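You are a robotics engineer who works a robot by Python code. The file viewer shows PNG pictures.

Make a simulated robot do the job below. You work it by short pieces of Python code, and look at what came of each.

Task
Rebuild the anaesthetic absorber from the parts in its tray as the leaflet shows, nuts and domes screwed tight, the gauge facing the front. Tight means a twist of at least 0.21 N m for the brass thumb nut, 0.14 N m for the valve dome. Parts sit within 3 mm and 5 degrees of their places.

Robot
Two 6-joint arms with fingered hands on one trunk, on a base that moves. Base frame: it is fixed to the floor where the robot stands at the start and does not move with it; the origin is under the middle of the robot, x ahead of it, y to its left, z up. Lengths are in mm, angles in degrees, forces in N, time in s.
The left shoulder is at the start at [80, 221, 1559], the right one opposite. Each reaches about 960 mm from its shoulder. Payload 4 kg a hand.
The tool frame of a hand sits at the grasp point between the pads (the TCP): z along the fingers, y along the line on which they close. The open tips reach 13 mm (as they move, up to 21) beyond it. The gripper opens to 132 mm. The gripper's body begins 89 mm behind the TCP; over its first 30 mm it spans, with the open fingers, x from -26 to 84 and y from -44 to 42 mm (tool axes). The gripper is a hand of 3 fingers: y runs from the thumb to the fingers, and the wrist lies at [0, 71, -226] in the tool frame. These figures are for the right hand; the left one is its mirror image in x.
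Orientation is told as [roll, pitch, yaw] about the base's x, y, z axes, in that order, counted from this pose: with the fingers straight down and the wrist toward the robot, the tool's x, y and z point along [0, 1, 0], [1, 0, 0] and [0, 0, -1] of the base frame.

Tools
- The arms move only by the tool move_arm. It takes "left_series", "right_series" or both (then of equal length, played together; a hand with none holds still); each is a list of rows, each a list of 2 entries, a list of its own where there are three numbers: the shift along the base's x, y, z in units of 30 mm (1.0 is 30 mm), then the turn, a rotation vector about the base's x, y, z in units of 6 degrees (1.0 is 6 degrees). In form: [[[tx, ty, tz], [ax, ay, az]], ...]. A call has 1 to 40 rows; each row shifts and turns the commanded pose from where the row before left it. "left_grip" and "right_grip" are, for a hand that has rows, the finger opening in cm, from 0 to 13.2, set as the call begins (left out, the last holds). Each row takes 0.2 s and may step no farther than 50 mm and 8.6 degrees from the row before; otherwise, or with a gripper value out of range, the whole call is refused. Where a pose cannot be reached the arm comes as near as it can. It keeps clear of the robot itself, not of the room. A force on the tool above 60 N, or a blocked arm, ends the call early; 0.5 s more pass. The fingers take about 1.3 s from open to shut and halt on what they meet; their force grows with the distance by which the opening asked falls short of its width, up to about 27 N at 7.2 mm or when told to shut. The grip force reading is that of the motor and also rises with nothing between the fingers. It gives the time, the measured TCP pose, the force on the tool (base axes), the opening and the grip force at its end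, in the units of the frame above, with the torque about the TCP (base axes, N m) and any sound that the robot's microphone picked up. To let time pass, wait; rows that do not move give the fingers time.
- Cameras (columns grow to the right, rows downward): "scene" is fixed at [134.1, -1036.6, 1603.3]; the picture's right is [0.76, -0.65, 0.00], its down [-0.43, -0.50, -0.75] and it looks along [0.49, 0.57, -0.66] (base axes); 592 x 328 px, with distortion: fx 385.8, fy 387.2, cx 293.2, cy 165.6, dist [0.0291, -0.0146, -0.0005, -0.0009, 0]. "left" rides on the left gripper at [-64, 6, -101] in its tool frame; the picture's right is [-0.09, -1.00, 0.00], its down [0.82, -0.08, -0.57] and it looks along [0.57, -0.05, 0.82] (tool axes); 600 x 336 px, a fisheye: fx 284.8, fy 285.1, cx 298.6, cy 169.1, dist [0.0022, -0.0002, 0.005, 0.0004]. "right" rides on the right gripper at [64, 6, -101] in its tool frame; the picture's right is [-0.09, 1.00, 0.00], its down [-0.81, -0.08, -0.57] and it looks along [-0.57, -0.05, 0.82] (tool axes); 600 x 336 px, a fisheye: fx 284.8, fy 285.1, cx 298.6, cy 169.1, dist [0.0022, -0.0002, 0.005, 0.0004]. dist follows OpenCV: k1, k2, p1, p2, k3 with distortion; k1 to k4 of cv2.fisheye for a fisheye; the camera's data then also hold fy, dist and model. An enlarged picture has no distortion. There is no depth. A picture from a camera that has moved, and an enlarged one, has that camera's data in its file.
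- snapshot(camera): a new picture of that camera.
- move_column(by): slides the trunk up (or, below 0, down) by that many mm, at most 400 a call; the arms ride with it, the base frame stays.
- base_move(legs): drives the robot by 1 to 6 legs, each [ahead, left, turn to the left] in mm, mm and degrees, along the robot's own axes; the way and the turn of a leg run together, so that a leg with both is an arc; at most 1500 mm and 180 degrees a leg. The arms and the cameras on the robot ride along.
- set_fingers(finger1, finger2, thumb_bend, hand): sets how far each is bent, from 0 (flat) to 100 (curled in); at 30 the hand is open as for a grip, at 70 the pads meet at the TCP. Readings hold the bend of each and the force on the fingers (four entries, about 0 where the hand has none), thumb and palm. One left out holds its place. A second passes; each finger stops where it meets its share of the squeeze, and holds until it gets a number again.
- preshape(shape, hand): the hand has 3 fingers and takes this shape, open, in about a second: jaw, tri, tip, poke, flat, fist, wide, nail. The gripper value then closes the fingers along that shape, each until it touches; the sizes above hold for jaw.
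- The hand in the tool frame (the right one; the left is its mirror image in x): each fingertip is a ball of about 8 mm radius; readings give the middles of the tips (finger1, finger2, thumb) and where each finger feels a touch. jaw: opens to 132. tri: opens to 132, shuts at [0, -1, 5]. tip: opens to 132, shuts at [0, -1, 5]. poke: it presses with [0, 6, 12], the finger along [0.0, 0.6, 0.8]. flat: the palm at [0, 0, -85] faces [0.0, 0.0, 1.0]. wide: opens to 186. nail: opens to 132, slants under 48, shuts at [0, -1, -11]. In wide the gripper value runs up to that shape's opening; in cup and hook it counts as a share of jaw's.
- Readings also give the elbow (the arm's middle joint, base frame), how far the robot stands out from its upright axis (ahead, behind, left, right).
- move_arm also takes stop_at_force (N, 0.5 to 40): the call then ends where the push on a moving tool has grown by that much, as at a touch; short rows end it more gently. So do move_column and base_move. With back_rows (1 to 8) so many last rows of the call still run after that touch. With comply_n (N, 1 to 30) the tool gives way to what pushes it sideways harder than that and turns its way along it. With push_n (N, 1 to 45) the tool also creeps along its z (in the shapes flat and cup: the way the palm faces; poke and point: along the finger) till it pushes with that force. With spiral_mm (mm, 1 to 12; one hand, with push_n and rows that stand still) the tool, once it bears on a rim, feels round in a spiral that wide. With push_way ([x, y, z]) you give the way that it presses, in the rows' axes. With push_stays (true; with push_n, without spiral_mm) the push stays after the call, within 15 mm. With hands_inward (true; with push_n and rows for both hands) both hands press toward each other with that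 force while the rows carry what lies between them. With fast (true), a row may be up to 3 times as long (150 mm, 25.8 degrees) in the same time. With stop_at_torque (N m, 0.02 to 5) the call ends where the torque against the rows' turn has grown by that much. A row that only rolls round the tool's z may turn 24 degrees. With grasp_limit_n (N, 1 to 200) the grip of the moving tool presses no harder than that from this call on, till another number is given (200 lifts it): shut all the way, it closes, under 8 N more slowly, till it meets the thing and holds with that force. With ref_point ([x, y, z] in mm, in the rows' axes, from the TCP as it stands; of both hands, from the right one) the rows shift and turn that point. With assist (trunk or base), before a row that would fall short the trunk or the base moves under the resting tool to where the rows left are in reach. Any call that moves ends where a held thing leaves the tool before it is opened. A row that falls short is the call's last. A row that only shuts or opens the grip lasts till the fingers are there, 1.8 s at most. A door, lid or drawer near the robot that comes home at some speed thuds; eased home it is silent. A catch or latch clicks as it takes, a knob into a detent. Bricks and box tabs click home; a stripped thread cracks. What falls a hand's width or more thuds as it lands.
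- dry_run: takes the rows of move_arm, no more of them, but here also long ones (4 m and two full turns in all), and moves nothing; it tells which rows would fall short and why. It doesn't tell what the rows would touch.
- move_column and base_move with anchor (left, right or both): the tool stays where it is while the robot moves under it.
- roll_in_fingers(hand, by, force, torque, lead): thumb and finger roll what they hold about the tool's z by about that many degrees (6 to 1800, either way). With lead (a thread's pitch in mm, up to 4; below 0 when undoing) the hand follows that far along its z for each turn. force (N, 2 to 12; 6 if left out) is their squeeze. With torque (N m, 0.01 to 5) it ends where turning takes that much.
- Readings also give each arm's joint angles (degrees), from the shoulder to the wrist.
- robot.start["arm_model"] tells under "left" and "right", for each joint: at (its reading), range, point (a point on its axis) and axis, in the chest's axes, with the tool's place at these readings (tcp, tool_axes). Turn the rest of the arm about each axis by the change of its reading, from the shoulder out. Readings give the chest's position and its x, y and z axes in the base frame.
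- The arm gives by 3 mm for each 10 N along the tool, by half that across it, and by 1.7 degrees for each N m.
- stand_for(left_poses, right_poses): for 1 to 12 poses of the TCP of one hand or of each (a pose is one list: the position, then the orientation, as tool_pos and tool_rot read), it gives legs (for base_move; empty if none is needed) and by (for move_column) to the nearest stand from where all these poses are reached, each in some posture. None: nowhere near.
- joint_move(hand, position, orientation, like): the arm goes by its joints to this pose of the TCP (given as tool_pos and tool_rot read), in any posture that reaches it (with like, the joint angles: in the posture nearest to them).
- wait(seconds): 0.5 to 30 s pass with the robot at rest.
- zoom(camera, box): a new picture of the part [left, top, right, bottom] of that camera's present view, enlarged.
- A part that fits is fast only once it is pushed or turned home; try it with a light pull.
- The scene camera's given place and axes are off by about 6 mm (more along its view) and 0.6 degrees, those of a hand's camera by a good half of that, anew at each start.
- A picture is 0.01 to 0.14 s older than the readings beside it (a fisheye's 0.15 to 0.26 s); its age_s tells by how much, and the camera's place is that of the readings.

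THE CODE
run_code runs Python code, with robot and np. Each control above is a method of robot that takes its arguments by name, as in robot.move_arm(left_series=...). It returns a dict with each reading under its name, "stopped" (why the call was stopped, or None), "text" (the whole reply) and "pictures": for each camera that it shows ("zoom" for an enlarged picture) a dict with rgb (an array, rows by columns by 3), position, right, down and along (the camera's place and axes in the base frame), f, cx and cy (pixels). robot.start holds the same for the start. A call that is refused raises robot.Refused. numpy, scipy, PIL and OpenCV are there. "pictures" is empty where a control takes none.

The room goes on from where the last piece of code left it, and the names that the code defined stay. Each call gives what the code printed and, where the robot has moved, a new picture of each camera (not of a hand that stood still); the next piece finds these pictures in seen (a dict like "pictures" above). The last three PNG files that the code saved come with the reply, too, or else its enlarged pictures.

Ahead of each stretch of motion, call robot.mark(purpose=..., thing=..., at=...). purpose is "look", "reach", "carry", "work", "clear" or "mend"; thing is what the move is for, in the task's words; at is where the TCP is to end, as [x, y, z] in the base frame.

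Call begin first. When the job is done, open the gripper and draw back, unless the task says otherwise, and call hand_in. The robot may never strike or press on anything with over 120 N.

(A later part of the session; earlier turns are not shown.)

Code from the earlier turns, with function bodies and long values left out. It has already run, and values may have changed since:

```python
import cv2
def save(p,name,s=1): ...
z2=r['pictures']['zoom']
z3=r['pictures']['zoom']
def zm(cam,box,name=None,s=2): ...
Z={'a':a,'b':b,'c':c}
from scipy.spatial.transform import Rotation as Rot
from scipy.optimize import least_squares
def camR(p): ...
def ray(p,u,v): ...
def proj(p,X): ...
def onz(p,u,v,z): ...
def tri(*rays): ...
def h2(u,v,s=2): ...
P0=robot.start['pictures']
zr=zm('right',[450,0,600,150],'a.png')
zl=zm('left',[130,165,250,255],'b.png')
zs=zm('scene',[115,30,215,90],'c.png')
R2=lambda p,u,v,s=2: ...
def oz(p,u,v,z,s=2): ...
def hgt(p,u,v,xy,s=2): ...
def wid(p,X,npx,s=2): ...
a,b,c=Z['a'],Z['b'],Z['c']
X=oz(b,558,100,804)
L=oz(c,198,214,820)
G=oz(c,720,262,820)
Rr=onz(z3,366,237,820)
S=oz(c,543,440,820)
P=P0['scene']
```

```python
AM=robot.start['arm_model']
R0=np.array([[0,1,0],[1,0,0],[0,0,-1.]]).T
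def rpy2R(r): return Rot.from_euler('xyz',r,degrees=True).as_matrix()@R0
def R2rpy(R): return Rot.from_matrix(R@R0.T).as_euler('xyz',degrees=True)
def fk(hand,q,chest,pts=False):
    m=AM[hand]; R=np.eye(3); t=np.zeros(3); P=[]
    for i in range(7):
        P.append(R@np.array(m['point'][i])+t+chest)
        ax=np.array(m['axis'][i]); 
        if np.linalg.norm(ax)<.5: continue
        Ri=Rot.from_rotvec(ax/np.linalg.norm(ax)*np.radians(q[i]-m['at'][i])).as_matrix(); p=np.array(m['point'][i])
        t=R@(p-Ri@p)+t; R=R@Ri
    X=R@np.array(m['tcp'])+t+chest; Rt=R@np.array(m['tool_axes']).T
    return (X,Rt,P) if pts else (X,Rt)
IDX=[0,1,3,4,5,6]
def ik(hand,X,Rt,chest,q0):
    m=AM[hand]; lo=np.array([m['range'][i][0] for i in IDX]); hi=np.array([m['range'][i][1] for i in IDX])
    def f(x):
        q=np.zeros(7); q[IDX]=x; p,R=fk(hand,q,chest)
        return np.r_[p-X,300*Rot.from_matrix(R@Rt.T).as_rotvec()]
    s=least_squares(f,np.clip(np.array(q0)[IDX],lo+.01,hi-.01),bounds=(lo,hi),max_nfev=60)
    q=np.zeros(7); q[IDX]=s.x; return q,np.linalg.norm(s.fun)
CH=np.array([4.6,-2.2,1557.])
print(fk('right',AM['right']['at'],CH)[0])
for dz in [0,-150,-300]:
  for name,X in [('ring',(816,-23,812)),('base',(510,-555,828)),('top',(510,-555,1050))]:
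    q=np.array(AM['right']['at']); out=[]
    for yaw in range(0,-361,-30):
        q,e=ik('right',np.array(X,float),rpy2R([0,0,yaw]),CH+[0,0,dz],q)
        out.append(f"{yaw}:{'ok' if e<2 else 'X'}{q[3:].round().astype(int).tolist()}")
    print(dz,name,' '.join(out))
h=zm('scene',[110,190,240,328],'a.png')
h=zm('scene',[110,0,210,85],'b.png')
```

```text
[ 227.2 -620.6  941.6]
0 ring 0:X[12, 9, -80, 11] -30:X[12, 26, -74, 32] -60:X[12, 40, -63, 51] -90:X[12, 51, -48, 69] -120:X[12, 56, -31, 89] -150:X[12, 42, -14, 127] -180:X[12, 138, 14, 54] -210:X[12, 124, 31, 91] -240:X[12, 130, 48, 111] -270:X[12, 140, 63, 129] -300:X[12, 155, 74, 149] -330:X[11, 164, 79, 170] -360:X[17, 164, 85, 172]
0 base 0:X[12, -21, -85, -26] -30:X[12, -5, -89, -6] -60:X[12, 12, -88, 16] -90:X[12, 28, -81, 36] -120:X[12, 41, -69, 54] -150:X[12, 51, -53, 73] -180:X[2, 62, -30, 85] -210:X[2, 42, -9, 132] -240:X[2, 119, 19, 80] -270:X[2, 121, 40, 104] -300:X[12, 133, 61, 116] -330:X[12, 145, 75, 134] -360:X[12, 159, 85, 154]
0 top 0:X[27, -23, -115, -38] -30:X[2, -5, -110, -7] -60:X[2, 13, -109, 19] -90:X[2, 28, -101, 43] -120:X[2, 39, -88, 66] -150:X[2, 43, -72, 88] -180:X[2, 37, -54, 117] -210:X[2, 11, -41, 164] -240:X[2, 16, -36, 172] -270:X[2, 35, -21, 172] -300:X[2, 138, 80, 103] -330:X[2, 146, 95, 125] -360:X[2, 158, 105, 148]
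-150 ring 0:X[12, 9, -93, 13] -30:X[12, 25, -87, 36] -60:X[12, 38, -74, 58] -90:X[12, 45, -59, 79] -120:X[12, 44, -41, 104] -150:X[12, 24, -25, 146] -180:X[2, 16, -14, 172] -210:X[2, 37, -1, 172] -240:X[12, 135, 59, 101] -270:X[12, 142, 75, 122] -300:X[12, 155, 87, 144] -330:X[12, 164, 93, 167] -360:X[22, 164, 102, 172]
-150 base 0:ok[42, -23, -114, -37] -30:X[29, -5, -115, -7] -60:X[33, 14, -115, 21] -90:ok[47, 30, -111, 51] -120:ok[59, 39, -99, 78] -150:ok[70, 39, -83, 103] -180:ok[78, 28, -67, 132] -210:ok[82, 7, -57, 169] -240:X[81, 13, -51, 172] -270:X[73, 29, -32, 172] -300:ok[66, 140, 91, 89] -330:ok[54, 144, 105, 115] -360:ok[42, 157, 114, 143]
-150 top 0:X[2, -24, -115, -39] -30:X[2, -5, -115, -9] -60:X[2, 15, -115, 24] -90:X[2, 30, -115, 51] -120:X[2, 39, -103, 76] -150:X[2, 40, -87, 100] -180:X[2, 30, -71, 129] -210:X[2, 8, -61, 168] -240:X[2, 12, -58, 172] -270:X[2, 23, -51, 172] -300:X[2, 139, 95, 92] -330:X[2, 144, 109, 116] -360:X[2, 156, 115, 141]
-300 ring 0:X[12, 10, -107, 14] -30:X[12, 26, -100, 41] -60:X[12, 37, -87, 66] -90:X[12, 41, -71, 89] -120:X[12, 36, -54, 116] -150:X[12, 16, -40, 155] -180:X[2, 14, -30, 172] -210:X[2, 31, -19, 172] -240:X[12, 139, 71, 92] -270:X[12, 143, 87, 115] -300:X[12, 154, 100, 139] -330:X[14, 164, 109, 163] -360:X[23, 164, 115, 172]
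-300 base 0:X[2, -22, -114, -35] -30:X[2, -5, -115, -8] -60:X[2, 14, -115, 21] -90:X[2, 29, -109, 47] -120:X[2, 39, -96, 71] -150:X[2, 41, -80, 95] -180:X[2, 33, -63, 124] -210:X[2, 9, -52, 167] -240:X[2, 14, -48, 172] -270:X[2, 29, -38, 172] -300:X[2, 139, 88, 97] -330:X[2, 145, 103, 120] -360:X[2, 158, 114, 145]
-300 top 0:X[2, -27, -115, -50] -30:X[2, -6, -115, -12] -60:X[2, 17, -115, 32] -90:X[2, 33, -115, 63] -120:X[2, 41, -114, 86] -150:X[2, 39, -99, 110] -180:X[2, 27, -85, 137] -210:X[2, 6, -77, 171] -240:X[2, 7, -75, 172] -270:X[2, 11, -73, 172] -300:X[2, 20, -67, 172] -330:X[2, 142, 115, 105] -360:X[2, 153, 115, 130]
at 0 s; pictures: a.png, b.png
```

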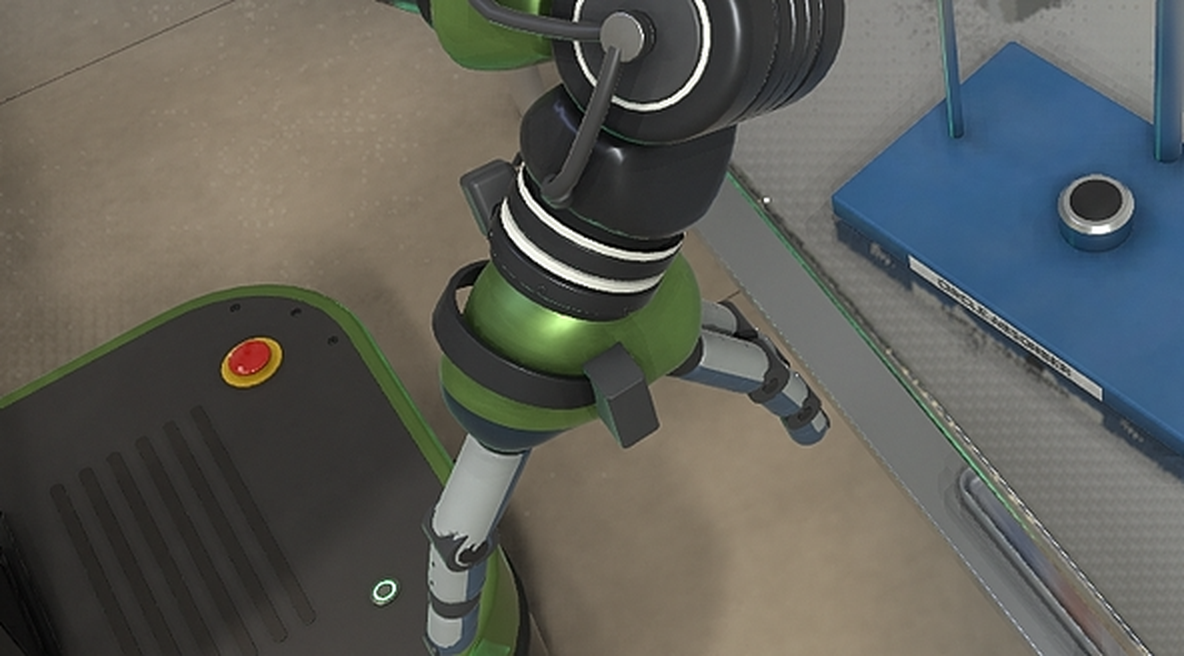

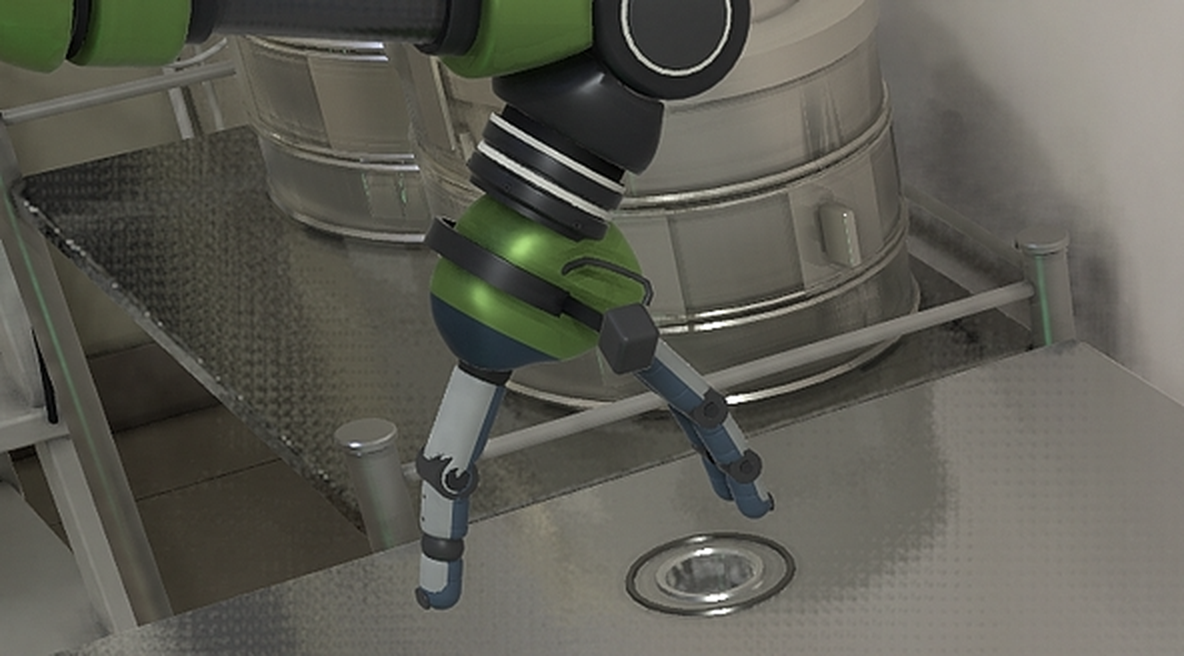

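```python
def ony(p,u,v,y,s=2):
    o,d=ray(p,*h2(u,v,s)); return o+d*(y-o[1])/d[1]
T=np.array([599.9,220.5,942.4])
def tl(X): d=X-T; return np.array([d[1],d[0],-d[2]])
for n,uv,y in [('thumb tip',(440,595),220.5),('f1 tip',(752,500),209),('thumb dist joint',(442,548),220.5),('thumb knuckle',(447,478),220.5),('thumb base',(482,370),220.5),('f dist',(746,466),200),('f knuckle',(710,408),200),('ball c',(530,280),220.5),('ball left',(432,305),220.5),('strap left',(425,245),220.5),('ball right',(638,270),220.5),('cam',(630,340),156),('flange l',(470,180),220.5),('flange r',(612,222),220.5),('wrist',(672,20),185)]:
    print(n,tl(ony(h,*uv,y)))
print('mm/px',wid(h,T+[0,0,120],1))
f=zm('scene',[0,150,260,328],'a.png')
g=zm('right',[330,0,480,200],'b.png')
```

```text
thumb tip [  0.  -76.7   3.4]
f1 tip [-11.5  72.2   2.7]
thumb dist joint [  0.  -70.  -17.4]
thumb knuckle [  0.  -59.5 -47.5]
thumb base [  0.  -32.1 -89.1]
f dist [-20.5  68.9 -19. ]
f knuckle [-20.5  57.6 -50.9]
ball c [   0.    -1.6 -120.8]
ball left [   0.   -45.7 -122.2]
strap left [   0.   -41.8 -147.2]
ball right [   0.    47.  -111.6]
cam [ -64.5   10.4 -112.2]
flange l [   0.   -16.2 -168.1]
flange r [   0.    40.2 -135. ]
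wrist [ -35.5   70.6 -223.1]
mm/px 0.43144595385331463
at 0 s; pictures: a.png, b.png
```

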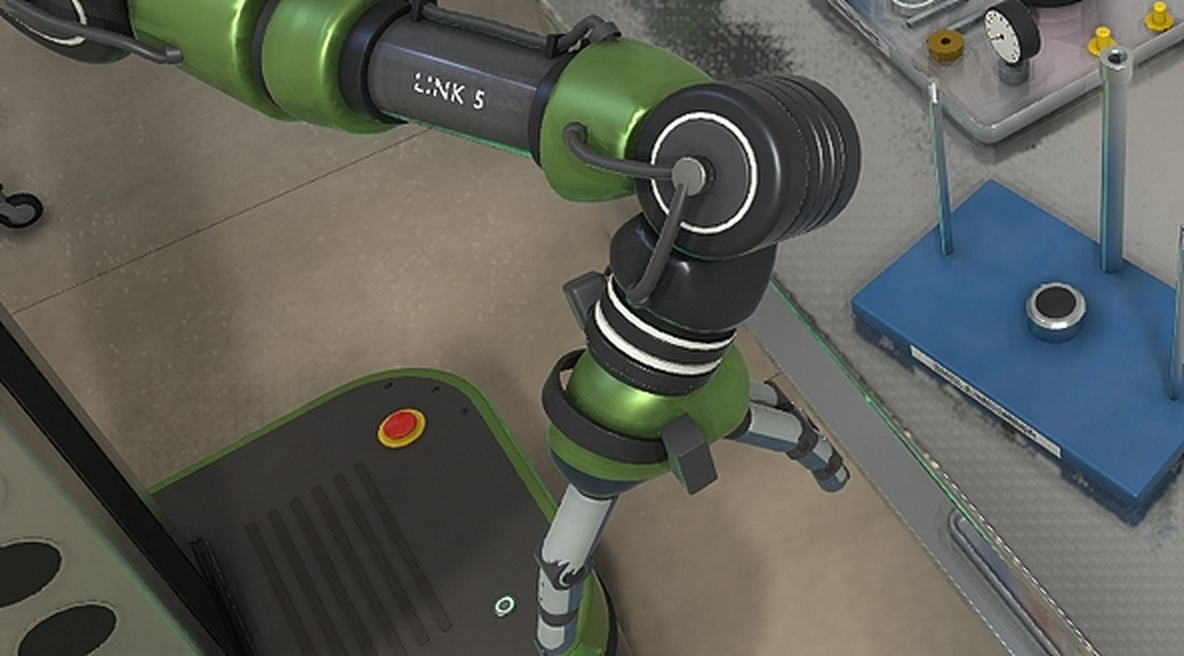

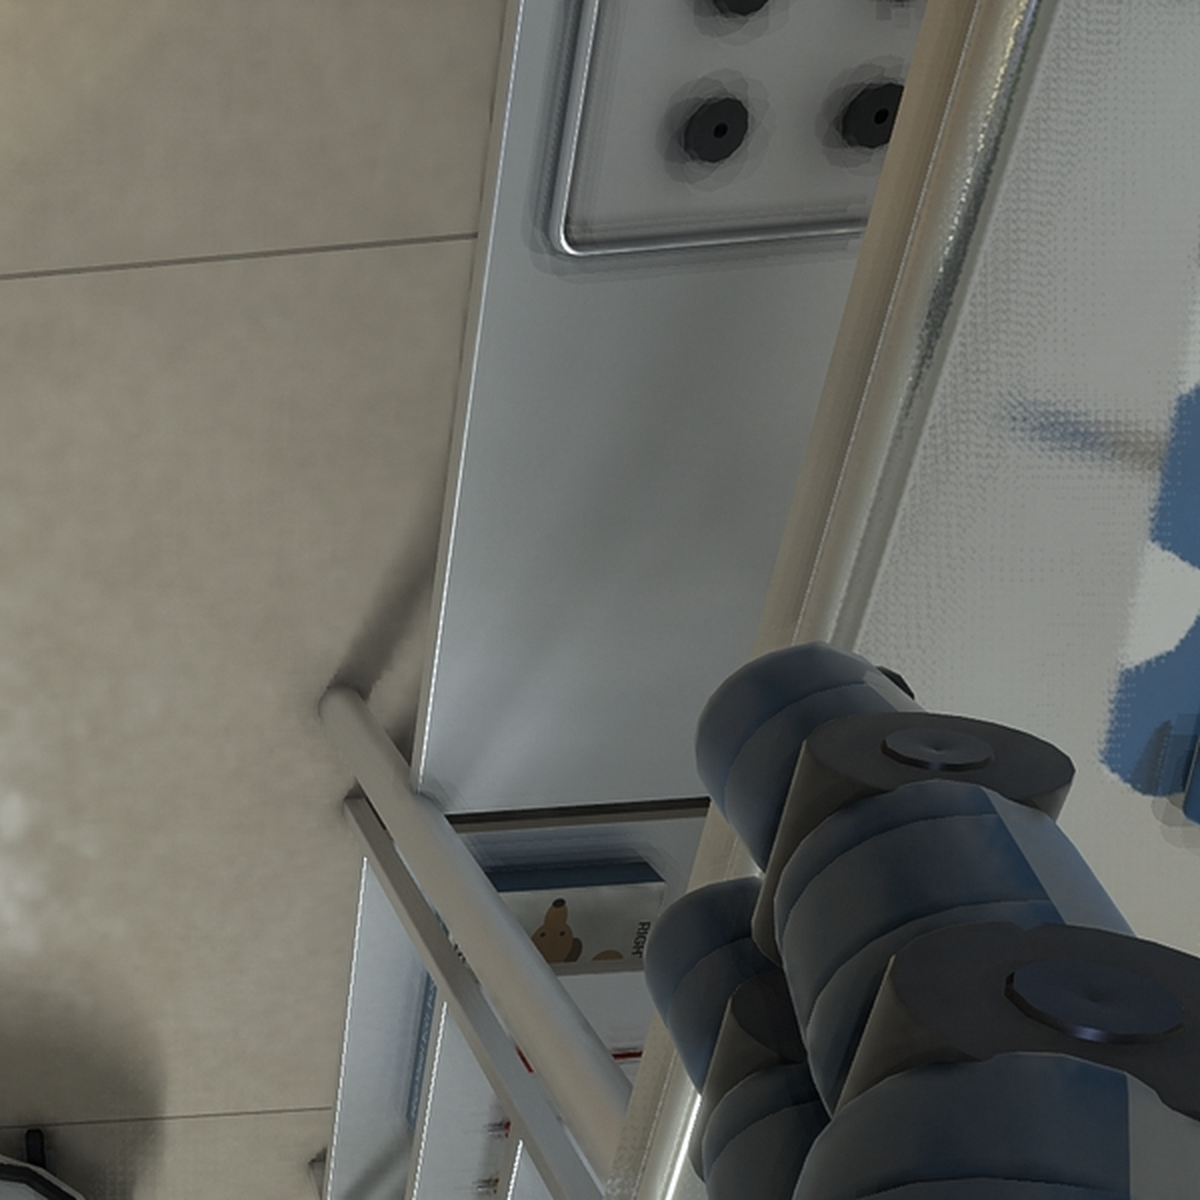

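```python
def unit(v): v=np.array(v,float); return v/np.linalg.norm(v)
def RV(ax,deg): return Rot.from_rotvec(unit(ax)*np.radians(deg)).as_matrix()
HAX=np.array([0,0.640,-0.768]) # joint 7 axis (toward the wrist) in the tool frame
WR=np.array([0,70.3,-226.])
L1,L2=376.9,344.1
def aik(hand,X,Rt,rob):  # rob=(x,y,trunk z)
    sg=1 if hand=='left' else -1
    S=np.array([rob[0]+78,rob[1]+sg*220.5,rob[2]]); W=np.array(X,float)+Rt@WR; d=W-S
    phi=np.arctan2(d[1],d[0]); r=np.hypot(d[0],d[1]); D=np.linalg.norm(d)
    if D>L1+L2: return None,D
    al=np.degrees(np.arctan2(r,-d[2])); a1=np.degrees(np.arccos((L1**2+D**2-L2**2)/(2*L1*D))); a2=np.degrees(np.arccos((L2**2+D**2-L1**2)/(2*L2*D)))
    q2=al-a1-5.9; q4=al+a2+6.2-q2; t=np.radians(q2+q4)
    er=np.array([np.cos(phi),np.sin(phi),0]); fa=er*np.sin(t)+np.array([0,0,-np.cos(t)]); ey=np.array([np.sin(phi),-np.cos(phi),0])
    hd=-(Rt@HAX); q6=-np.degrees(np.arccos(np.clip(fa@hd,-1,1))); a6=-unit(np.cross(fa,hd))
    q5=np.degrees(np.arctan2(np.cross(ey,a6)@fa,ey@a6))*(-sg)
    xt=-Rt[:,0]; q7=np.degrees(np.arctan2(np.cross(a6,xt)@hd,a6@xt))*(-sg)
    E=S+L1*(er*np.sin(np.radians(q2+5.9))+np.array([0,0,-np.cos(np.radians(q2+5.9))]))
    return np.array([sg*np.degrees(phi),q2,0,q4,q5,q6,q7]),D
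print(aik('right',[227.7,-621,940.9],rpy2R([0,0,0]),(2.5,1.1,1558)))
print(aik('left',[599.9,220.5,942.4],rpy2R([0,0,0]),(2.5,1.1,1558)))
def okq(q): return q is not None and abs(q[5])<113 and abs(q[6])<170 and abs(q[4])<162 and q[3]>22
def ranges(hand,X,rob,pitch=0):
    ys=np.arange(-180,180,2); ok=[okq(aik(hand,X,rpy2R([0,pitch,y]),rob)[0]) for y in ys]
    out=[];s=None
    for y,o in zip(ys,ok):
        if o and s is None: s=y
        if not o and s is not None: out.append((int(s),int(y-2))); s=None
    if s is not None: out.append((int(s),180))
    return out
pts=dict(ring=(816,-23,824),can=(760,-241,935),canup=(760,-241,980),head=(712,-126,842),nut1=(701,-12,820),disc2=(789,-355,828),gauge=(654,-325,860),b_ring=(510,-555,838),b_head=(510,-555,985),b_headup=(510,-555,1040),b_nutL=(491,-455,1000),b_nutR=(530,-652,1000),b_gauge=(571,-542,1080))
for rob in [(55,0,1380),(55,0,1300),(55,0,1240),(55,100,1300)]:
    print(rob)
    for n,X in pts.items(): print('  ',n,ranges('right',X,rob))
print(onz(f,*h2(757,280),802),onz(f,*h2(1100,650),802))
for z in (150,250,300): print(z,onz(f,*h2(745,305),z),onz(f,*h2(1040,650),z),'robot',onz(f,*h2(500,440),z),onz(f,*h2(570,545),z))
print(ray(g,*h2(420,780)),ray(g,*h2(515,5)))
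```

```text
(array([  61.6,   11.7,    0. ,   79.2,  -36.4, -108.5,  -68. ]), np.float64(601.288632854472))
(array([  -0.1,   39.8,    0. ,   34.9,    0.1, -114.5,    0.1]), np.float64(706.7782254710454))
(55, 0, 1380)
   ring []
   can [(-172, -66), (62, 168)]
   canup [(-172, -80), (76, 168)]
   head [(-180, -180), (-162, -24), (42, 180)]
   nut1 [(-180, -168), (-152, -48), (88, 180)]
   disc2 [(-180, -130), (108, 160), (176, 180)]
   gauge [(-180, -84), (62, 160), (178, 180)]
   b_ring [(-180, -114), (30, 130), (148, 180)]
   b_head [(-180, -144), (60, 126), (150, 180)]
   b_headup [(-180, -156), (72, 124), (152, 180)]
   b_nutL [(-180, -148), (82, 134), (160, 180)]
   b_nutR [(-180, -140), (44, 122), (144, 180)]
   b_gauge [(-180, -152), (80, 130), (158, 180)]
(55, 0, 1300)
   ring [(-180, -172), (-156, -110), (142, 180)]
   can [(-170, -88), (84, 166)]
   canup [(-170, -96), (92, 166)]
   head [(-180, -180), (-160, -66), (84, 180)]
   nut1 [(-180, -170), (-150, -42), (82, 180)]
   disc2 [(-180, -102), (78, 160), (178, 180)]
   gauge [(-180, -102), (78, 158)]
   b_ring [(-180, -130), (48, 128), (148, 180)]
   b_head [(-180, -162), (80, 124), (152, 180)]
   b_headup [(100, 122), (154, 180)]
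   b_nutL [(-180, -178), (112, 130), (164, 180)]
   b_nutR [(-180, -154), (60, 120), (146, 180)]
   b_gauge [(-180, -178), (106, 126), (160, 180)]
(55, 0, 1240)
   ring [(-180, -174), (-154, -92), (124, 180)]
   can [(-170, -98), (94, 166)]
   canup [(-168, -106), (102, 164)]
   head [(-160, -80), (98, 180)]
   nut1 [(-180, -170), (-150, -60), (100, 180)]
   disc2 [(-180, -86), (62, 158), (178, 180)]
   gauge [(-180, -112), (90, 156)]
   b_ring [(-180, -142), (60, 126), (150, 180)]
   b_head [(102, 122), (156, 176)]
   b_headup []
   b_nutL []
   b_nutR [(-180, -166), (72, 118), (148, 180)]
   b_gauge []
(55, 100, 1300)
   ring [(-180, -180), (-164, -100), (116, 180)]
   can [(-180, -92), (70, 158)]
   canup [(-178, -102), (80, 158)]
   head [(-170, -78), (76, 170)]
   nut1 [(-180, -178), (-160, -62), (84, 180)]
   disc2 [(-180, -132), (92, 152), (168, 180)]
   gauge [(-180, -106), (64, 148), (170, 180)]
   b_ring [(-180, -126), (28, 120), (142, 180)]
   b_head [(-180, -156), (58, 118), (144, 180)]
   b_headup [(-180, -168), (68, 116), (146, 180)]
   b_nutL [(-180, -172), (86, 122), (152, 180)]
   b_nutR [(-180, -138), (32, 114), (138, 180)]
   b_gauge [(-180, -162), (74, 122), (150, 180)]
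[ 380.1 -374.4  802. ] [ 388.  -741.4  802. ]
150 [547.4 138.7 150. ] [ 547.3 -460.3  150. ] robot [227.2 151.3 150. ] [229.7 -28.3 150. ]
250 [518.9  57.8 250. ] [ 518.9 -500.   250. ] robot [220.8  69.6 250. ] [223.1 -97.7 250. ]
300 [504.7  17.4 300. ] [ 504.6 -519.8  300. ] robot [217.6  28.7 300. ] [ 219.8 -132.4  300. ]
(array([ 231.7, -556.4, 1042.8]), array([ 0.3, -0.4, -0.9])) (array([ 231.7, -556.4, 1042.8]), array([ 0.3,  0. , -0.9]))
at 0 s; pictures: none, as the robot has not moved
```

```python
for rob in [(180,0,1530),(210,0,1557),(210,-40,1557),(210,40,1557),(240,0,1557)]:
    print(rob)
    for n,X in pts.items(): print('  ',n,ranges('right',X,rob))
f1=zm('scene',[0,60,200,190],'a.png')
f2=zm('left',[420,0,600,336],'b.png')
f3=zm('scene',[0,200,180,328],'c.png')
```

```text
(180, 0, 1530)
   ring [(-180, -166), (-156, -128), (168, 180)]
   can [(-174, -58), (52, 170)]
   canup [(-174, -72), (68, 168)]
   head [(-180, -174), (-162, 180)]
   nut1 [(-180, -162), (-148, -34), (84, 180)]
   disc2 [(-180, -116), (88, 160), (172, 180)]
   gauge [(-180, -58), (28, 158), (172, 180)]
   b_ring [(-180, -70), (-36, 120), (134, 180)]
   b_head [(-180, -134), (28, 118), (136, 180)]
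   b_headup [(-180, -144), (38, 118), (136, 180)]
   b_nutL [(-180, -134), (44, 126), (144, 180)]
   b_nutR [(-180, -132), (16, 112), (132, 180)]
   b_gauge [(-180, -144), (52, 124), (146, 180)]
(210, 0, 1557)
   ring [(-180, -164), (-154, -124), (166, 180)]
   can [(-174, -54), (48, 170)]
   canup [(-174, -70), (64, 170)]
   head [(-180, -174), (-162, 180)]
   nut1 [(-180, -158), (-148, -30), (84, 180)]
   disc2 [(-180, -114), (84, 160), (170, 180)]
   gauge [(-180, -46), (16, 158), (170, 180)]
   b_ring [(-180, 118), (130, 180)]
   b_head [(-180, -132), (20, 116), (132, 180)]
   b_headup [(-180, -144), (32, 114), (132, 180)]
   b_nutL [(-180, -132), (34, 122), (138, 180)]
   b_nutR [(-180, -130), (8, 110), (128, 180)]
   b_gauge [(-180, -142), (46, 122), (142, 180)]
(210, -40, 1557)
   ring [(-152, -152)]
   can [(-170, -48), (54, 174)]
   canup [(-170, -64), (70, 174)]
   head [(-180, -168), (-156, 180)]
   nut1 [(-180, -154), (-144, -44), (106, 180)]
   disc2 [(-180, -104), (82, 164), (176, 180)]
   gauge [(-180, -44), (24, 164), (176, 180)]
   b_ring [(-180, 122), (132, 180)]
   b_head [(-180, -132), (26, 118), (136, 180)]
   b_headup [(-180, -142), (36, 118), (136, 180)]
   b_nutL [(-180, -128), (40, 128), (144, 180)]
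   b_nutR [(-180, -132), (16, 112), (130, 180)]
   b_gauge [(-180, -140), (52, 126), (146, 180)]
(210, 40, 1557)
   ring [(-180, -168), (-158, -114), (148, 180)]
   can [(-180, -58), (44, 164)]
   canup [(-178, -74), (60, 164)]
   head [(-180, -178), (-166, 180)]
   nut1 [(-180, -164), (-152, -14), (58, 180)]
   disc2 [(-180, -128), (90, 156), (166, 180)]
   gauge [(-180, -48), (4, 152), (164, 180)]
   b_ring [(-180, 114), (126, 180)]
   b_head [(-180, -132), (14, 112), (130, 180)]
   b_headup [(-180, -144), (26, 112), (130, 180)]
   b_nutL [(-180, -136), (30, 118), (134, 180)]
   b_nutR [(-180, -124), (-2, 108), (126, 180)]
   b_gauge [(-180, -144), (40, 118), (138, 180)]
(240, 0, 1557)
   ring [(-180, -164), (-154, -96), (138, 180)]
   can [(-174, -60), (54, 170)]
   canup [(-174, -74), (68, 168)]
   head [(-180, -172), (-160, 180)]
   nut1 [(-180, -158), (-146, 14), (42, 180)]
   disc2 [(-180, -92), (60, 158), (170, 180)]
   gauge [(-180, -54), (20, 156), (168, 180)]
   b_ring [(-180, 114), (126, 180)]
   b_head [(-180, -138), (16, 112), (128, 180)]
   b_headup [(-180, -148), (28, 110), (130, 180)]
   b_nutL [(-180, -138), (30, 118), (134, 180)]
   b_nutR [(-180, -136), (8, 108), (126, 180)]
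   b_gauge [(-180, -148), (44, 118), (138, 180)]
at 0 s; pictures: a.png, b.png, c.png
```

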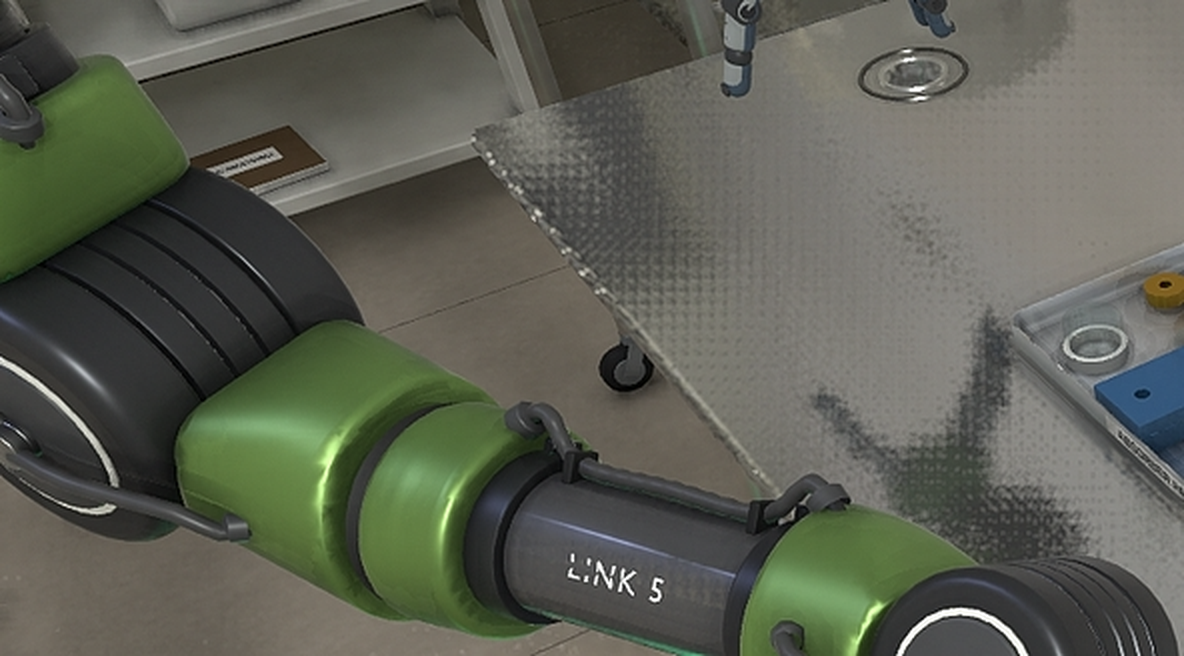

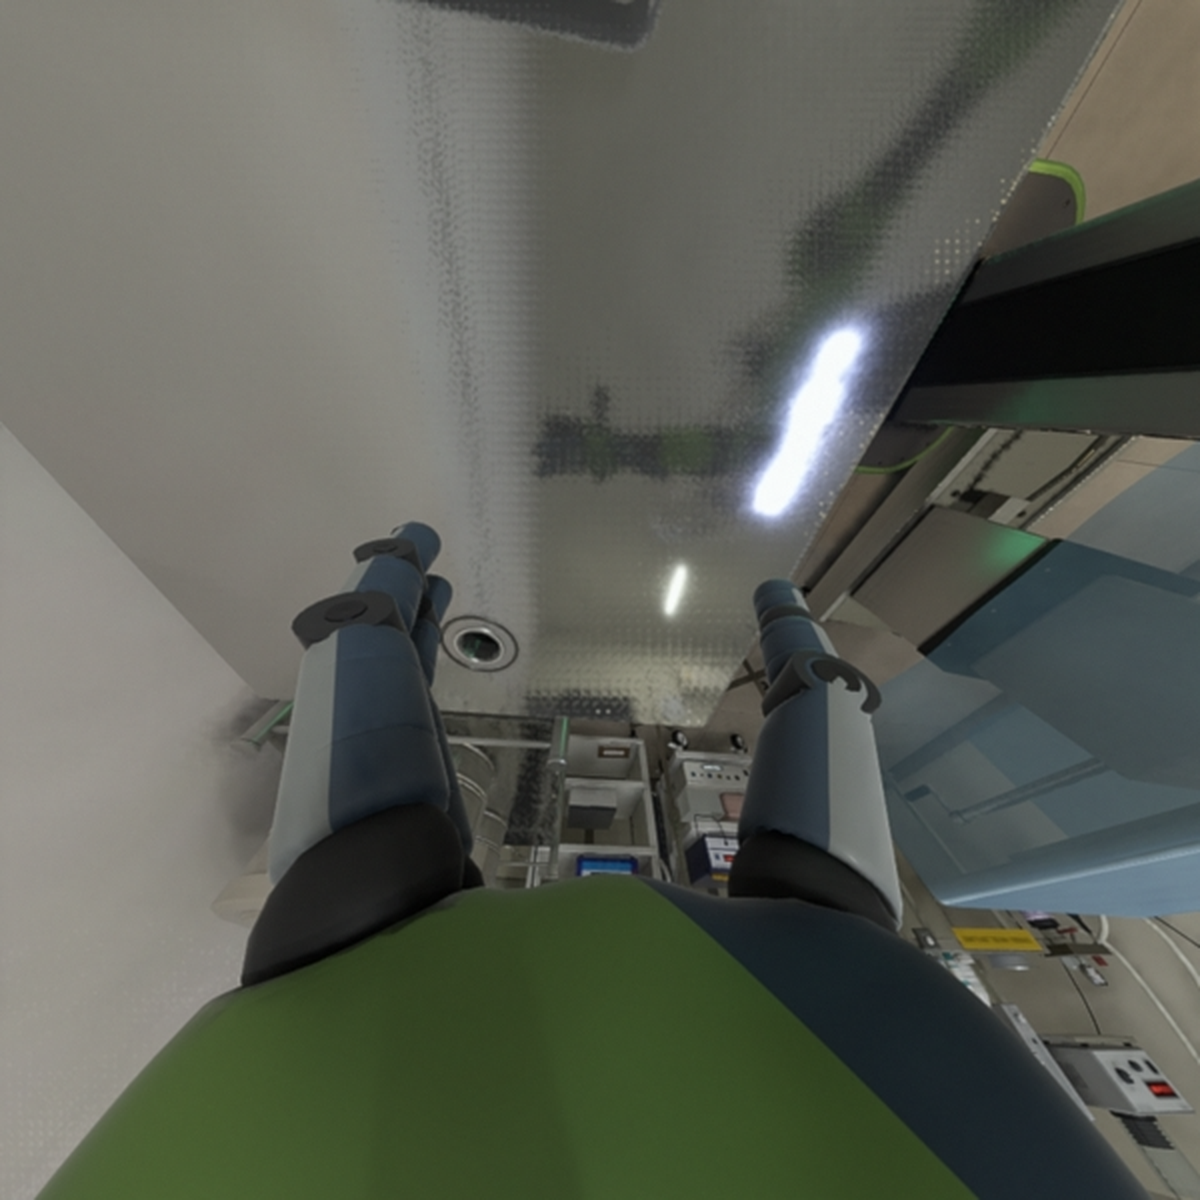

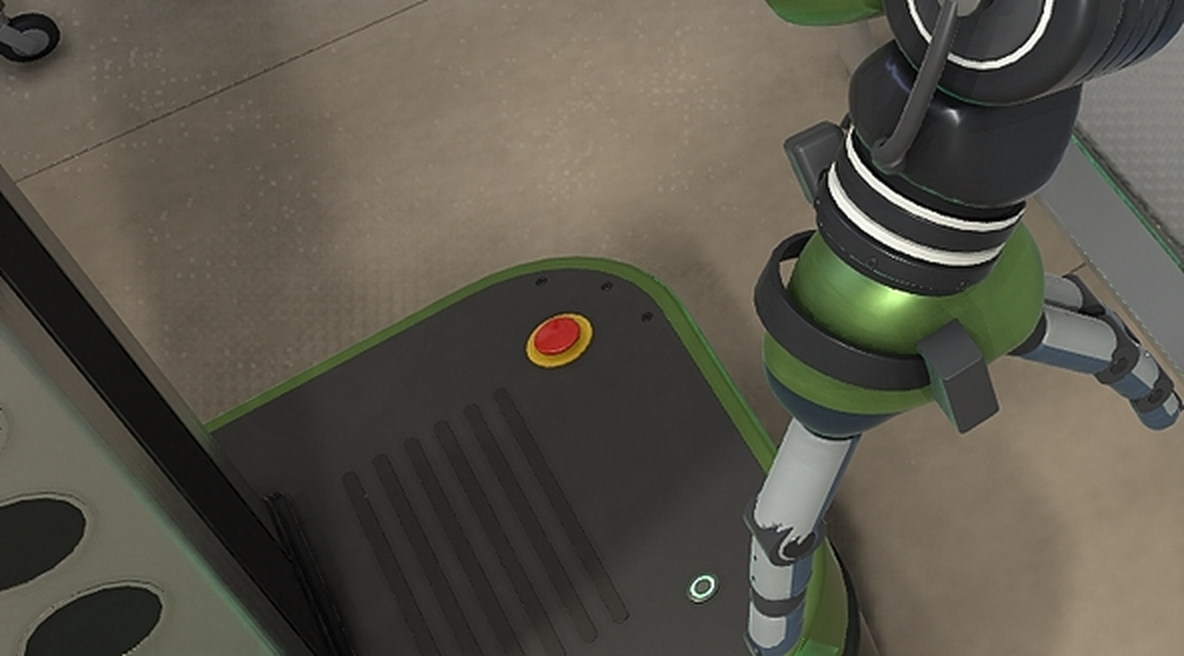

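```python
for z in (150,200,250,300,350,400): print(z,'scene',onz(f,*h2(745,305),z)[0].round(),'right',onz(g,*h2(420,780),z).round(),onz(g,*h2(515,5),z).round(),'base front',onz(f3,*h2(790,480),z).round())
print('wheel',onz(f1,*h2(628,390),0))
S0={}
for n,c_ in dict(ring=(254,108),nut1=(225,118),dome1=(212,127),dome2=(243,147),nut2=(251,162),gauge=(269,161),disc1=(294,161),disc2=(309,155),canT=(279,114),canB=(279,143),rodL=(248,174),rodR=(316,213),post=(297,166),spig=(281,234),cFL=(232,234),cFR=(303,287),cBR=(330,243),cBL=(262,203),hole=(221,141),seats=(246,124)).items():
    S0[n]=zm('scene',[c_[0]-49,c_[1]-27,c_[0]+49,c_[1]+27])
for n in ['cFL','cFR','cBR']: save(S0[n],n+'.png',2)
```

```text
150 scene 547.0 right [ 524. -980.  150.] [ 528. -529.  150.] base front [236.  -8. 150.]
200 scene 533.0 right [ 507. -956.  200.] [ 511. -530.  200.] base front [233. -43. 200.]
250 scene 519.0 right [ 491. -932.  250.] [ 494. -532.  250.] base front [229. -79. 250.]
300 scene 505.0 right [ 475. -909.  300.] [ 478. -533.  300.] base front [ 226. -114.  300.]
350 scene 490.0 right [ 458. -885.  350.] [ 461. -535.  350.] base front [ 222. -149.  350.]
400 scene 476.0 right [ 442. -861.  400.] [ 445. -537.  400.] base front [ 219. -185.  400.]
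wheel [ 609.8 1317.1    0. ]
at 0 s; pictures: cFL.png, cFR.png, cBR.png
```

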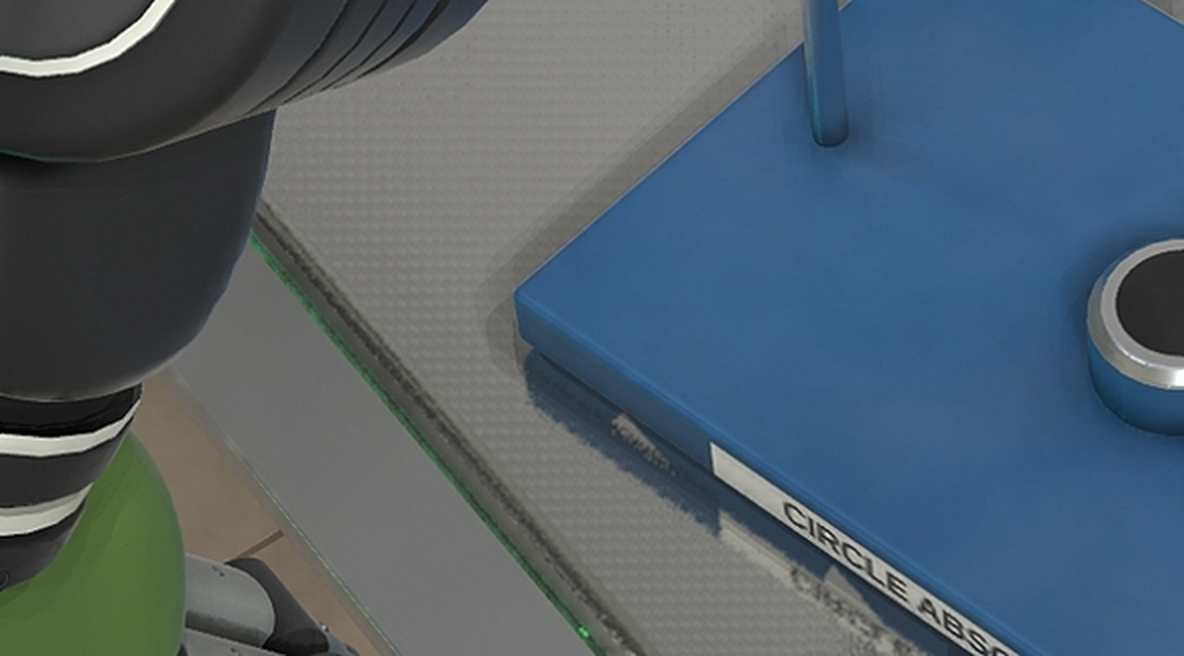

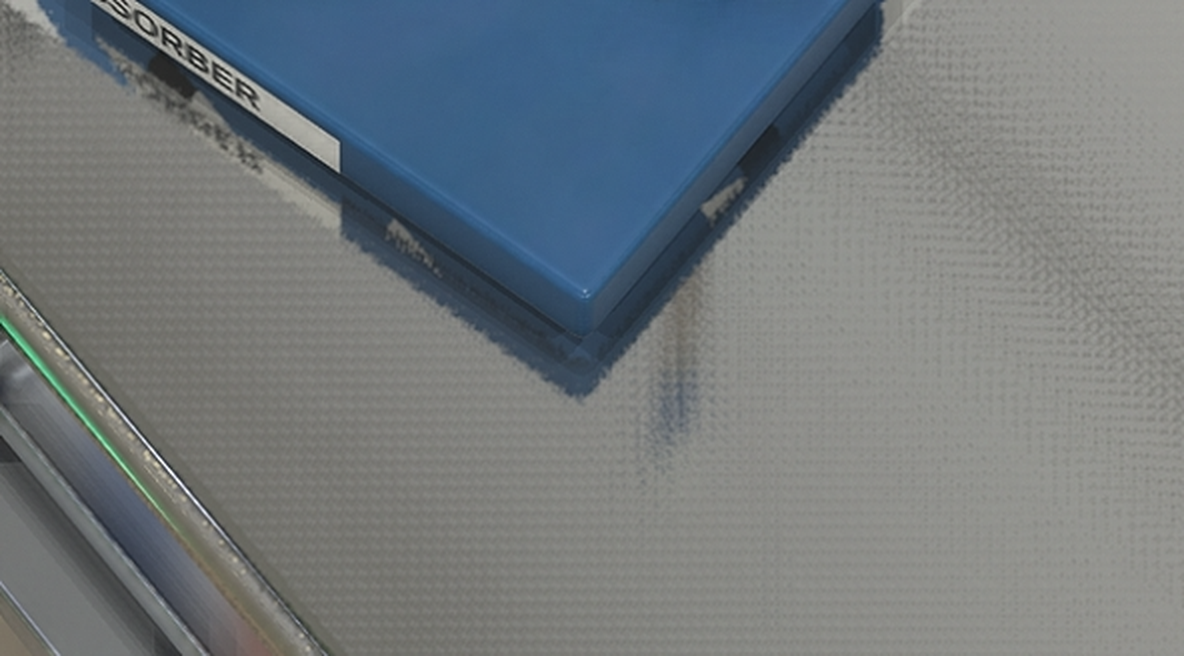

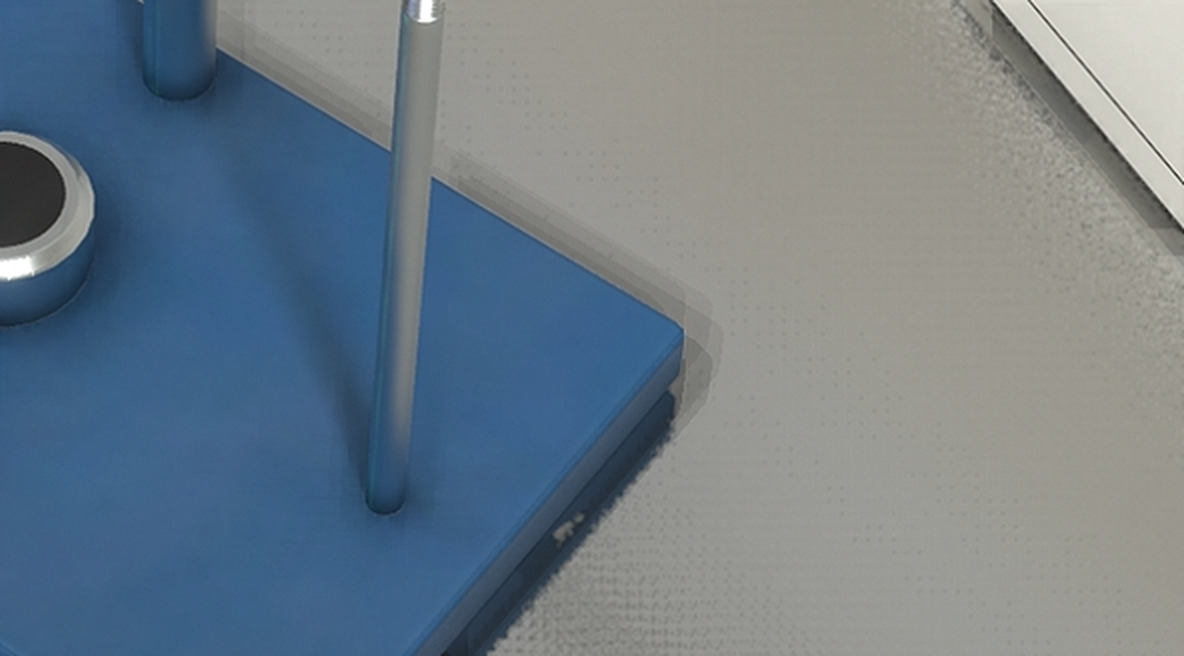

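```python
print('leg foot',onz(g,*h2(343,697),0))
for z in (150,200,250,300,350): print(z,onz(S0['cFL'],*h2(170,375),z),onz(S0['cFL'],*h2(385,650),z))
ST=dict(robot.start)
LOG=[]
def show(r,hand='right'):
    global ST
    ST=r
    ks=['tool_pos','tool_rot','wrist_force','wrist_torque','grip_width','grasp_force','finger forces','fingertips','joint angles']
    print('t',r.get('t'),'stopped:',r.get('stopped'))
    print('  '+' | '.join(f"{k} {r.get(hand+'_'+k)}" for k in ks))
    extra=[l for l in r['text'].split('\n') if not l.startswith(('left_','right_','t:','trunk travel','robot x','stands out','chest'))]
    if extra: print('  >>',' / '.join(extra))
    return r
CMD={'right':None}
def pose(r=None,hand='right'):
    r=r or ST; return np.array(r[hand+'_tool_pos'],float),rpy2R(r[hand+'_tool_rot'])
from scipy.interpolate import CubicSpline, PchipInterpolator
def plan(p0,rpy0,wps,step=40,astep=7.5,ease=True,smooth=True):
    """wps: list of (pos,rpy) with continuous yaw; returns poses along a smooth path"""
    P=np.array([np.r_[p0,rpy0]]+[np.r_[p,r] for p,r in wps],float)
    d=np.array([max(np.linalg.norm(P[i+1,:3]-P[i,:3])/step,np.linalg.norm(P[i+1,3:]-P[i,3:])/astep,1e-3) for i in range(len(P)-1)])
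    s=np.r_[0,np.cumsum(d)]
    ss=np.linspace(0,s[-1],600)
    Q=PchipInterpolator(s,P)(ss) if (smooth and len(P)>2) else np.stack([np.interp(ss,s,P[:,k]) for k in range(6)],1)
    dd=np.maximum(np.linalg.norm(np.diff(Q[:,:3],axis=0),axis=1)/step,np.linalg.norm(np.diff(Q[:,3:],axis=0),axis=1)/astep)
    L=np.r_[0,np.cumsum(dd)]
    if ease and L[-1]>2.5:
        n=int(np.ceil(L[-1]-1.0)); w=np.r_[0.5,np.ones(n),0.5]
    else:
        w=np.ones(max(1,int(np.ceil(L[-1]-1e-6))))
    u=np.cumsum(w)/w.sum()*L[-1]
    return np.stack([np.interp(u,L,Q[:,k]) for k in range(6)],1)
def torows(p0,rpy0,Q):
    rows=[]; p=np.array(p0,float); R=rpy2R(rpy0)
    for q in Q:
        Rn=rpy2R(q[3:]); rows.append([((q[:3]-p)/30).tolist(),(np.degrees(Rot.from_matrix(Rn@R.T).as_rotvec())/6).tolist()]); p=q[:3]; R=Rn
    return rows
def cur(near=None):
    p=np.array(ST['right_tool_pos'],float); r=np.array(ST['right_tool_rot'],float)
    if near is not None: r[2]+=360*round((near-r[2])/360)
    return p,r
def chk(Q,rob):
    for q in Q:
        j,D=aik('right',q[:3],rpy2R(q[3:]),rob); print(q.round(),None if j is None else j.round(),round(D),'' if okq(j) else '<<<')
p0,r0=cur()
Q=plan(p0,r0,[((330,-520,1040),(0,0,-40)),((600,-250,1060),(0,0,-120)),((800,-40,960),(0,0,-135))])
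chk(Q,(207,25,1557))
```

```text
leg foot [ 501.1 -969.8    0. ]
150 [531.7 110.  150. ] [526.9 -51.6 150. ]
200 [518.   70.5 200. ] [513.4 -85.5 200. ]
250 [504.3  31.1 250. ] [ 499.9 -119.4  250. ]
300 [490.6  -8.4 300. ] [ 486.3 -153.3  300. ]
350 [477.  -47.8 350. ] [ 472.8 -187.2  350. ]
[ 236. -613.  953.    0.    0.   -4.] [ 87.   6.   0.  89. -40. -98. -88.] 567 
[ 254. -596.  977.    0.    0.  -11.] [  85.    5.    0.   94.  -40. -107.  -83.] 546 
[ 272. -578.  999.    0.    0.  -18.] [  82.    4.    0.   99.  -40. -116.  -78.] 526 <<<
[ 291. -559. 1019.    0.    0.  -26.] [  80.    3.    0.  103.  -39. -125.  -72.] 507 <<<
[ 310. -539. 1033.    0.    0.  -33.] [  78.    3.    0.  106.  -38. -133.  -65.] 492 <<<
[ 331. -519. 1040.    0.    0.  -40.] [  75.    1.    0.  109.  -34. -139.  -55.] 480 <<<
[ 352. -498. 1044.    0.    0.  -48.] [  72.    0.    0.  111.  -27. -145.  -42.] 471 <<<
[ 372. -478. 1046.    0.    0.  -55.] [  70.   -1.    0.  113.  -18. -149.  -27.] 462 <<<
[ 392. -459. 1049.    0.    0.  -62.] [  67.   -2.    0.  114.   -6. -152.   -9.] 453 <<<
[ 412. -438. 1051.    0.    0.  -70.] [  64.   -4.    0.  116.    8. -152.   12.] 444 <<<
[ 433. -418. 1053.    0.    0.  -77.] [  61.   -5.    0.  118.   21. -150.   31.] 434 <<<
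[ 455. -396. 1055.    0.    0.  -84.] [  57.   -7.    0.  120.   32. -145.   49.] 425 <<<
[ 477. -374. 1056.    0.    0.  -92.] [  53.   -8.    0.  122.   39. -139.   63.] 416 <<<
[ 502. -349. 1058.    0.    0.  -99.] [  47.  -10.    0.  123.   43. -132.   76.] 409 <<<
[ 529. -322. 1059.    0.    0. -106.] [  41.  -11.    0.  124.   44. -123.   88.] 403 <<<
[ 556. -295. 1060.    0.    0. -113.] [  34.  -11.    0.  125.   44. -115.   98.] 400 <<<
[ 584. -267. 1060.    0.    0. -118.] [  27.  -11.    0.  124.   42. -107.  107.] 402 
[ 611. -239. 1060.    0.    0. -121.] [  20.   -9.    0.  123.   40. -101.  114.] 410 
[ 638. -211. 1055.    0.    0. -124.] [ 13.  -7.   0. 120.  37. -95. 121.] 424 
[ 664. -183. 1046.    0.    0. -127.] [  7.  -5.   0. 116.  34. -89. 126.] 444 
[ 690. -156. 1034.    0.    0. -130.] [  2.  -2.   0. 111.  31. -84. 131.] 468 
[ 715. -130. 1019.    0.    0. -132.] [ -2.   1.   0. 106.  28. -78. 135.] 495 
[ 740. -104. 1003.    0.    0. -133.] [ -6.   4.   0.  99.  26. -73. 138.] 524 
[ 764.  -78.  986.    0.    0. -134.] [ -9.   8.   0.  91.  24. -68. 140.] 555 
[ 788.  -53.  969.    0.    0. -135.] [-12.  12.   0.  83.  23. -63. 142.] 588 
[ 800.  -40.  960.    0.    0. -135.] [-13.  15.   0.  78.  23. -60. 142.] 604
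at 0 s; pictures: none, as the robot has not moved
```

```python
p0,r0=cur()
Q=plan(p0,r0,[((370,-400,975),(0,-42,-8)),((540,-180,975),(0,-27,-58)),((600,-62,950),(0,0,-135))])
chk(Q,(2,1,1557))
rows=torows(p0,r0,Q)
print(robot.dry_run(right_series=rows)['text'])
```

```text
[ 235. -609.  944.    0.   -4.   -0.] [  62.    9.    0.   83.  -33. -109.  -68.] 586 
[ 250. -584.  949.    0.  -11.   -0.] [  62.    5.    0.   91.  -27. -109.  -67.] 557 
[ 266. -558.  955.    0.  -18.   -1.] [  62.    0.    0.   97.  -20. -108.  -65.] 530 
[ 284. -529.  961.    0.  -25.   -2.] [  61.   -5.    0.  103.  -13. -106.  -62.] 505 
[ 305. -497.  966.    0.  -32.   -3.] [  59.  -10.    0.  108.   -7. -103.  -57.] 483 
[ 326. -464.  971.    0.  -37.   -4.] [ 55. -14.   0. 112.  -2. -99. -51.] 465 
[ 348. -432.  974.    0.  -41.   -6.] [ 49. -18.   0. 114.   1. -96. -43.] 453 
[ 370. -400.  975.    0.  -42.   -8.] [ 41. -20.   0. 116.   1. -94. -33.] 447 
[ 393. -369.  975.    0.  -42.  -11.] [ 31. -20.   0. 116.   1. -95. -20.] 446 
[ 417. -338.  975.    0.  -40.  -16.] [ 21. -18.   0. 115.   0. -96.  -5.] 450 
[ 441. -308.  975.    0.  -39.  -21.] [ 11. -15.   0. 113.   0. -99.  10.] 461 
[ 465. -278.  975.    0.  -37.  -28.] [   4.  -10.    0.  109.    1. -102.   25.] 479 
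[ 487. -251.  975.    0.  -34.  -35.] [  -1.   -5.    0.  105.    3. -104.   37.] 499 
[ 507. -226.  975.    0.  -32.  -42.] [  -5.    0.    0.  100.    6. -105.   48.] 521 
[ 524. -204.  975.    0.  -30.  -49.] [  -8.    5.    0.   95.    9. -105.   58.] 542 
[ 537. -185.  975.    0.  -28.  -56.] [  -9.    9.    0.   90.   11. -104.   67.] 561 
[ 546. -169.  975.    0.  -25.  -63.] [ -10.   12.    0.   86.   14. -102.   75.] 575 
[ 555. -153.  974.    0.  -23.  -70.] [ -11.   14.    0.   83.   17. -100.   83.] 588 
[ 563. -137.  973.    0.  -21.  -77.] [-11.  17.   0.  79.  19. -97.  90.] 600 
[ 571. -123.  972.    0.  -19.  -84.] [-12.  19.   0.  77.  21. -93.  97.] 610 
[ 577. -109.  970.    0.  -16.  -90.] [-12.  20.   0.  74.  23. -89. 103.] 618 
[583. -97. 967.   0. -14. -97.] [-12.  21.   0.  73.  25. -85. 109.] 623 
[ 589.  -86.  965.    0.  -11. -104.] [-12.  21.   0.  72.  26. -80. 115.] 626 
[ 593.  -77.  962.    0.   -9. -111.] [-12.  21.   0.  71.  26. -75. 121.] 627 
[ 596.  -70.  959.    0.   -6. -118.] [-13.  20.   0.  72.  26. -71. 126.] 626 
[ 599.  -65.  955.    0.   -4. -125.] [-13.  19.   0.  73.  26. -66. 132.] 622 
[ 600.  -62.  952.    0.   -1. -132.] [-13.  17.   0.  74.  25. -61. 138.] 618 
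[ 600.  -62.  950.    0.    0. -135.] [-13.  16.   0.  75.  24. -58. 141.] 615 
every row is in reach
right fingertips at the last pose, as now bent (base frame): [[555.0, -121.0, 947.0], [538.0, -104.0, 947.0], [652.0, -7.0, 947.0]]
at 0 s; pictures: scene
```

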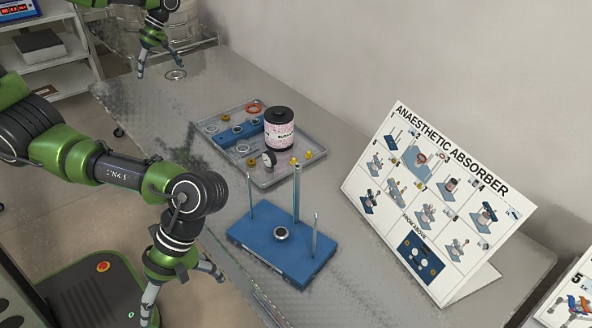

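```python
robot.mark(purpose='reach',thing='seal ring',at=[805,-37,950])
r=show(robot.move_arm(right_series=rows,right_grip=7.0))
V={}
def grab(name,boxes=()):
    """keep the right camera's pictures with the tool's pose"""
    r=robot.snapshot(camera='right'); p=r['pictures']['right']
    V[name]=dict(pos=np.array(ST['right_tool_pos']),rot=np.array(ST['right_tool_rot']),pic=p,tips=np.array(ST['right_fingertips']))
    return p
p=grab('v1')
def zaim(cam,X,half,name=None,s=2,asp=1.0):
    p=robot.snapshot(camera=cam)['pictures'][cam]; u,v=proj(p,X)[0]; H,W=p['rgb'].shape[:2]
    box=[int(max(0,u-half)),int(max(0,v-half*asp)),int(min(W,u+half)),int(min(H,v+half*asp))]
    return zm(cam,box,name,s)
save(p,'a.png',2)
```

```text
t 7.0 stopped: None
  tool_pos [598.3, -60.8, 949.4] | tool_rot [-0.2, -0.2, -135.1] | wrist_force [-0.4, -0.9, -0.3] | wrist_torque [-0.05, 0.03, -0.01] | grip_width 69.3 | grasp_force 0.1 | finger forces [0.0, 0.0, 0.0, 0.0, 0.1, 0.0] | fingertips [[12.0, 43.5, 5.2], [-12.1, 43.0, 5.4], [-0.5, -43.9, 4.2]] | joint angles [-13.3, 15.3, 0.0, 76.2, 23.4, -58.2, 141.9]
  >> right joints allow a turn about the tool's z of: [20.0, -320.0]
at 7 s; pictures: scene, right, a.png
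```

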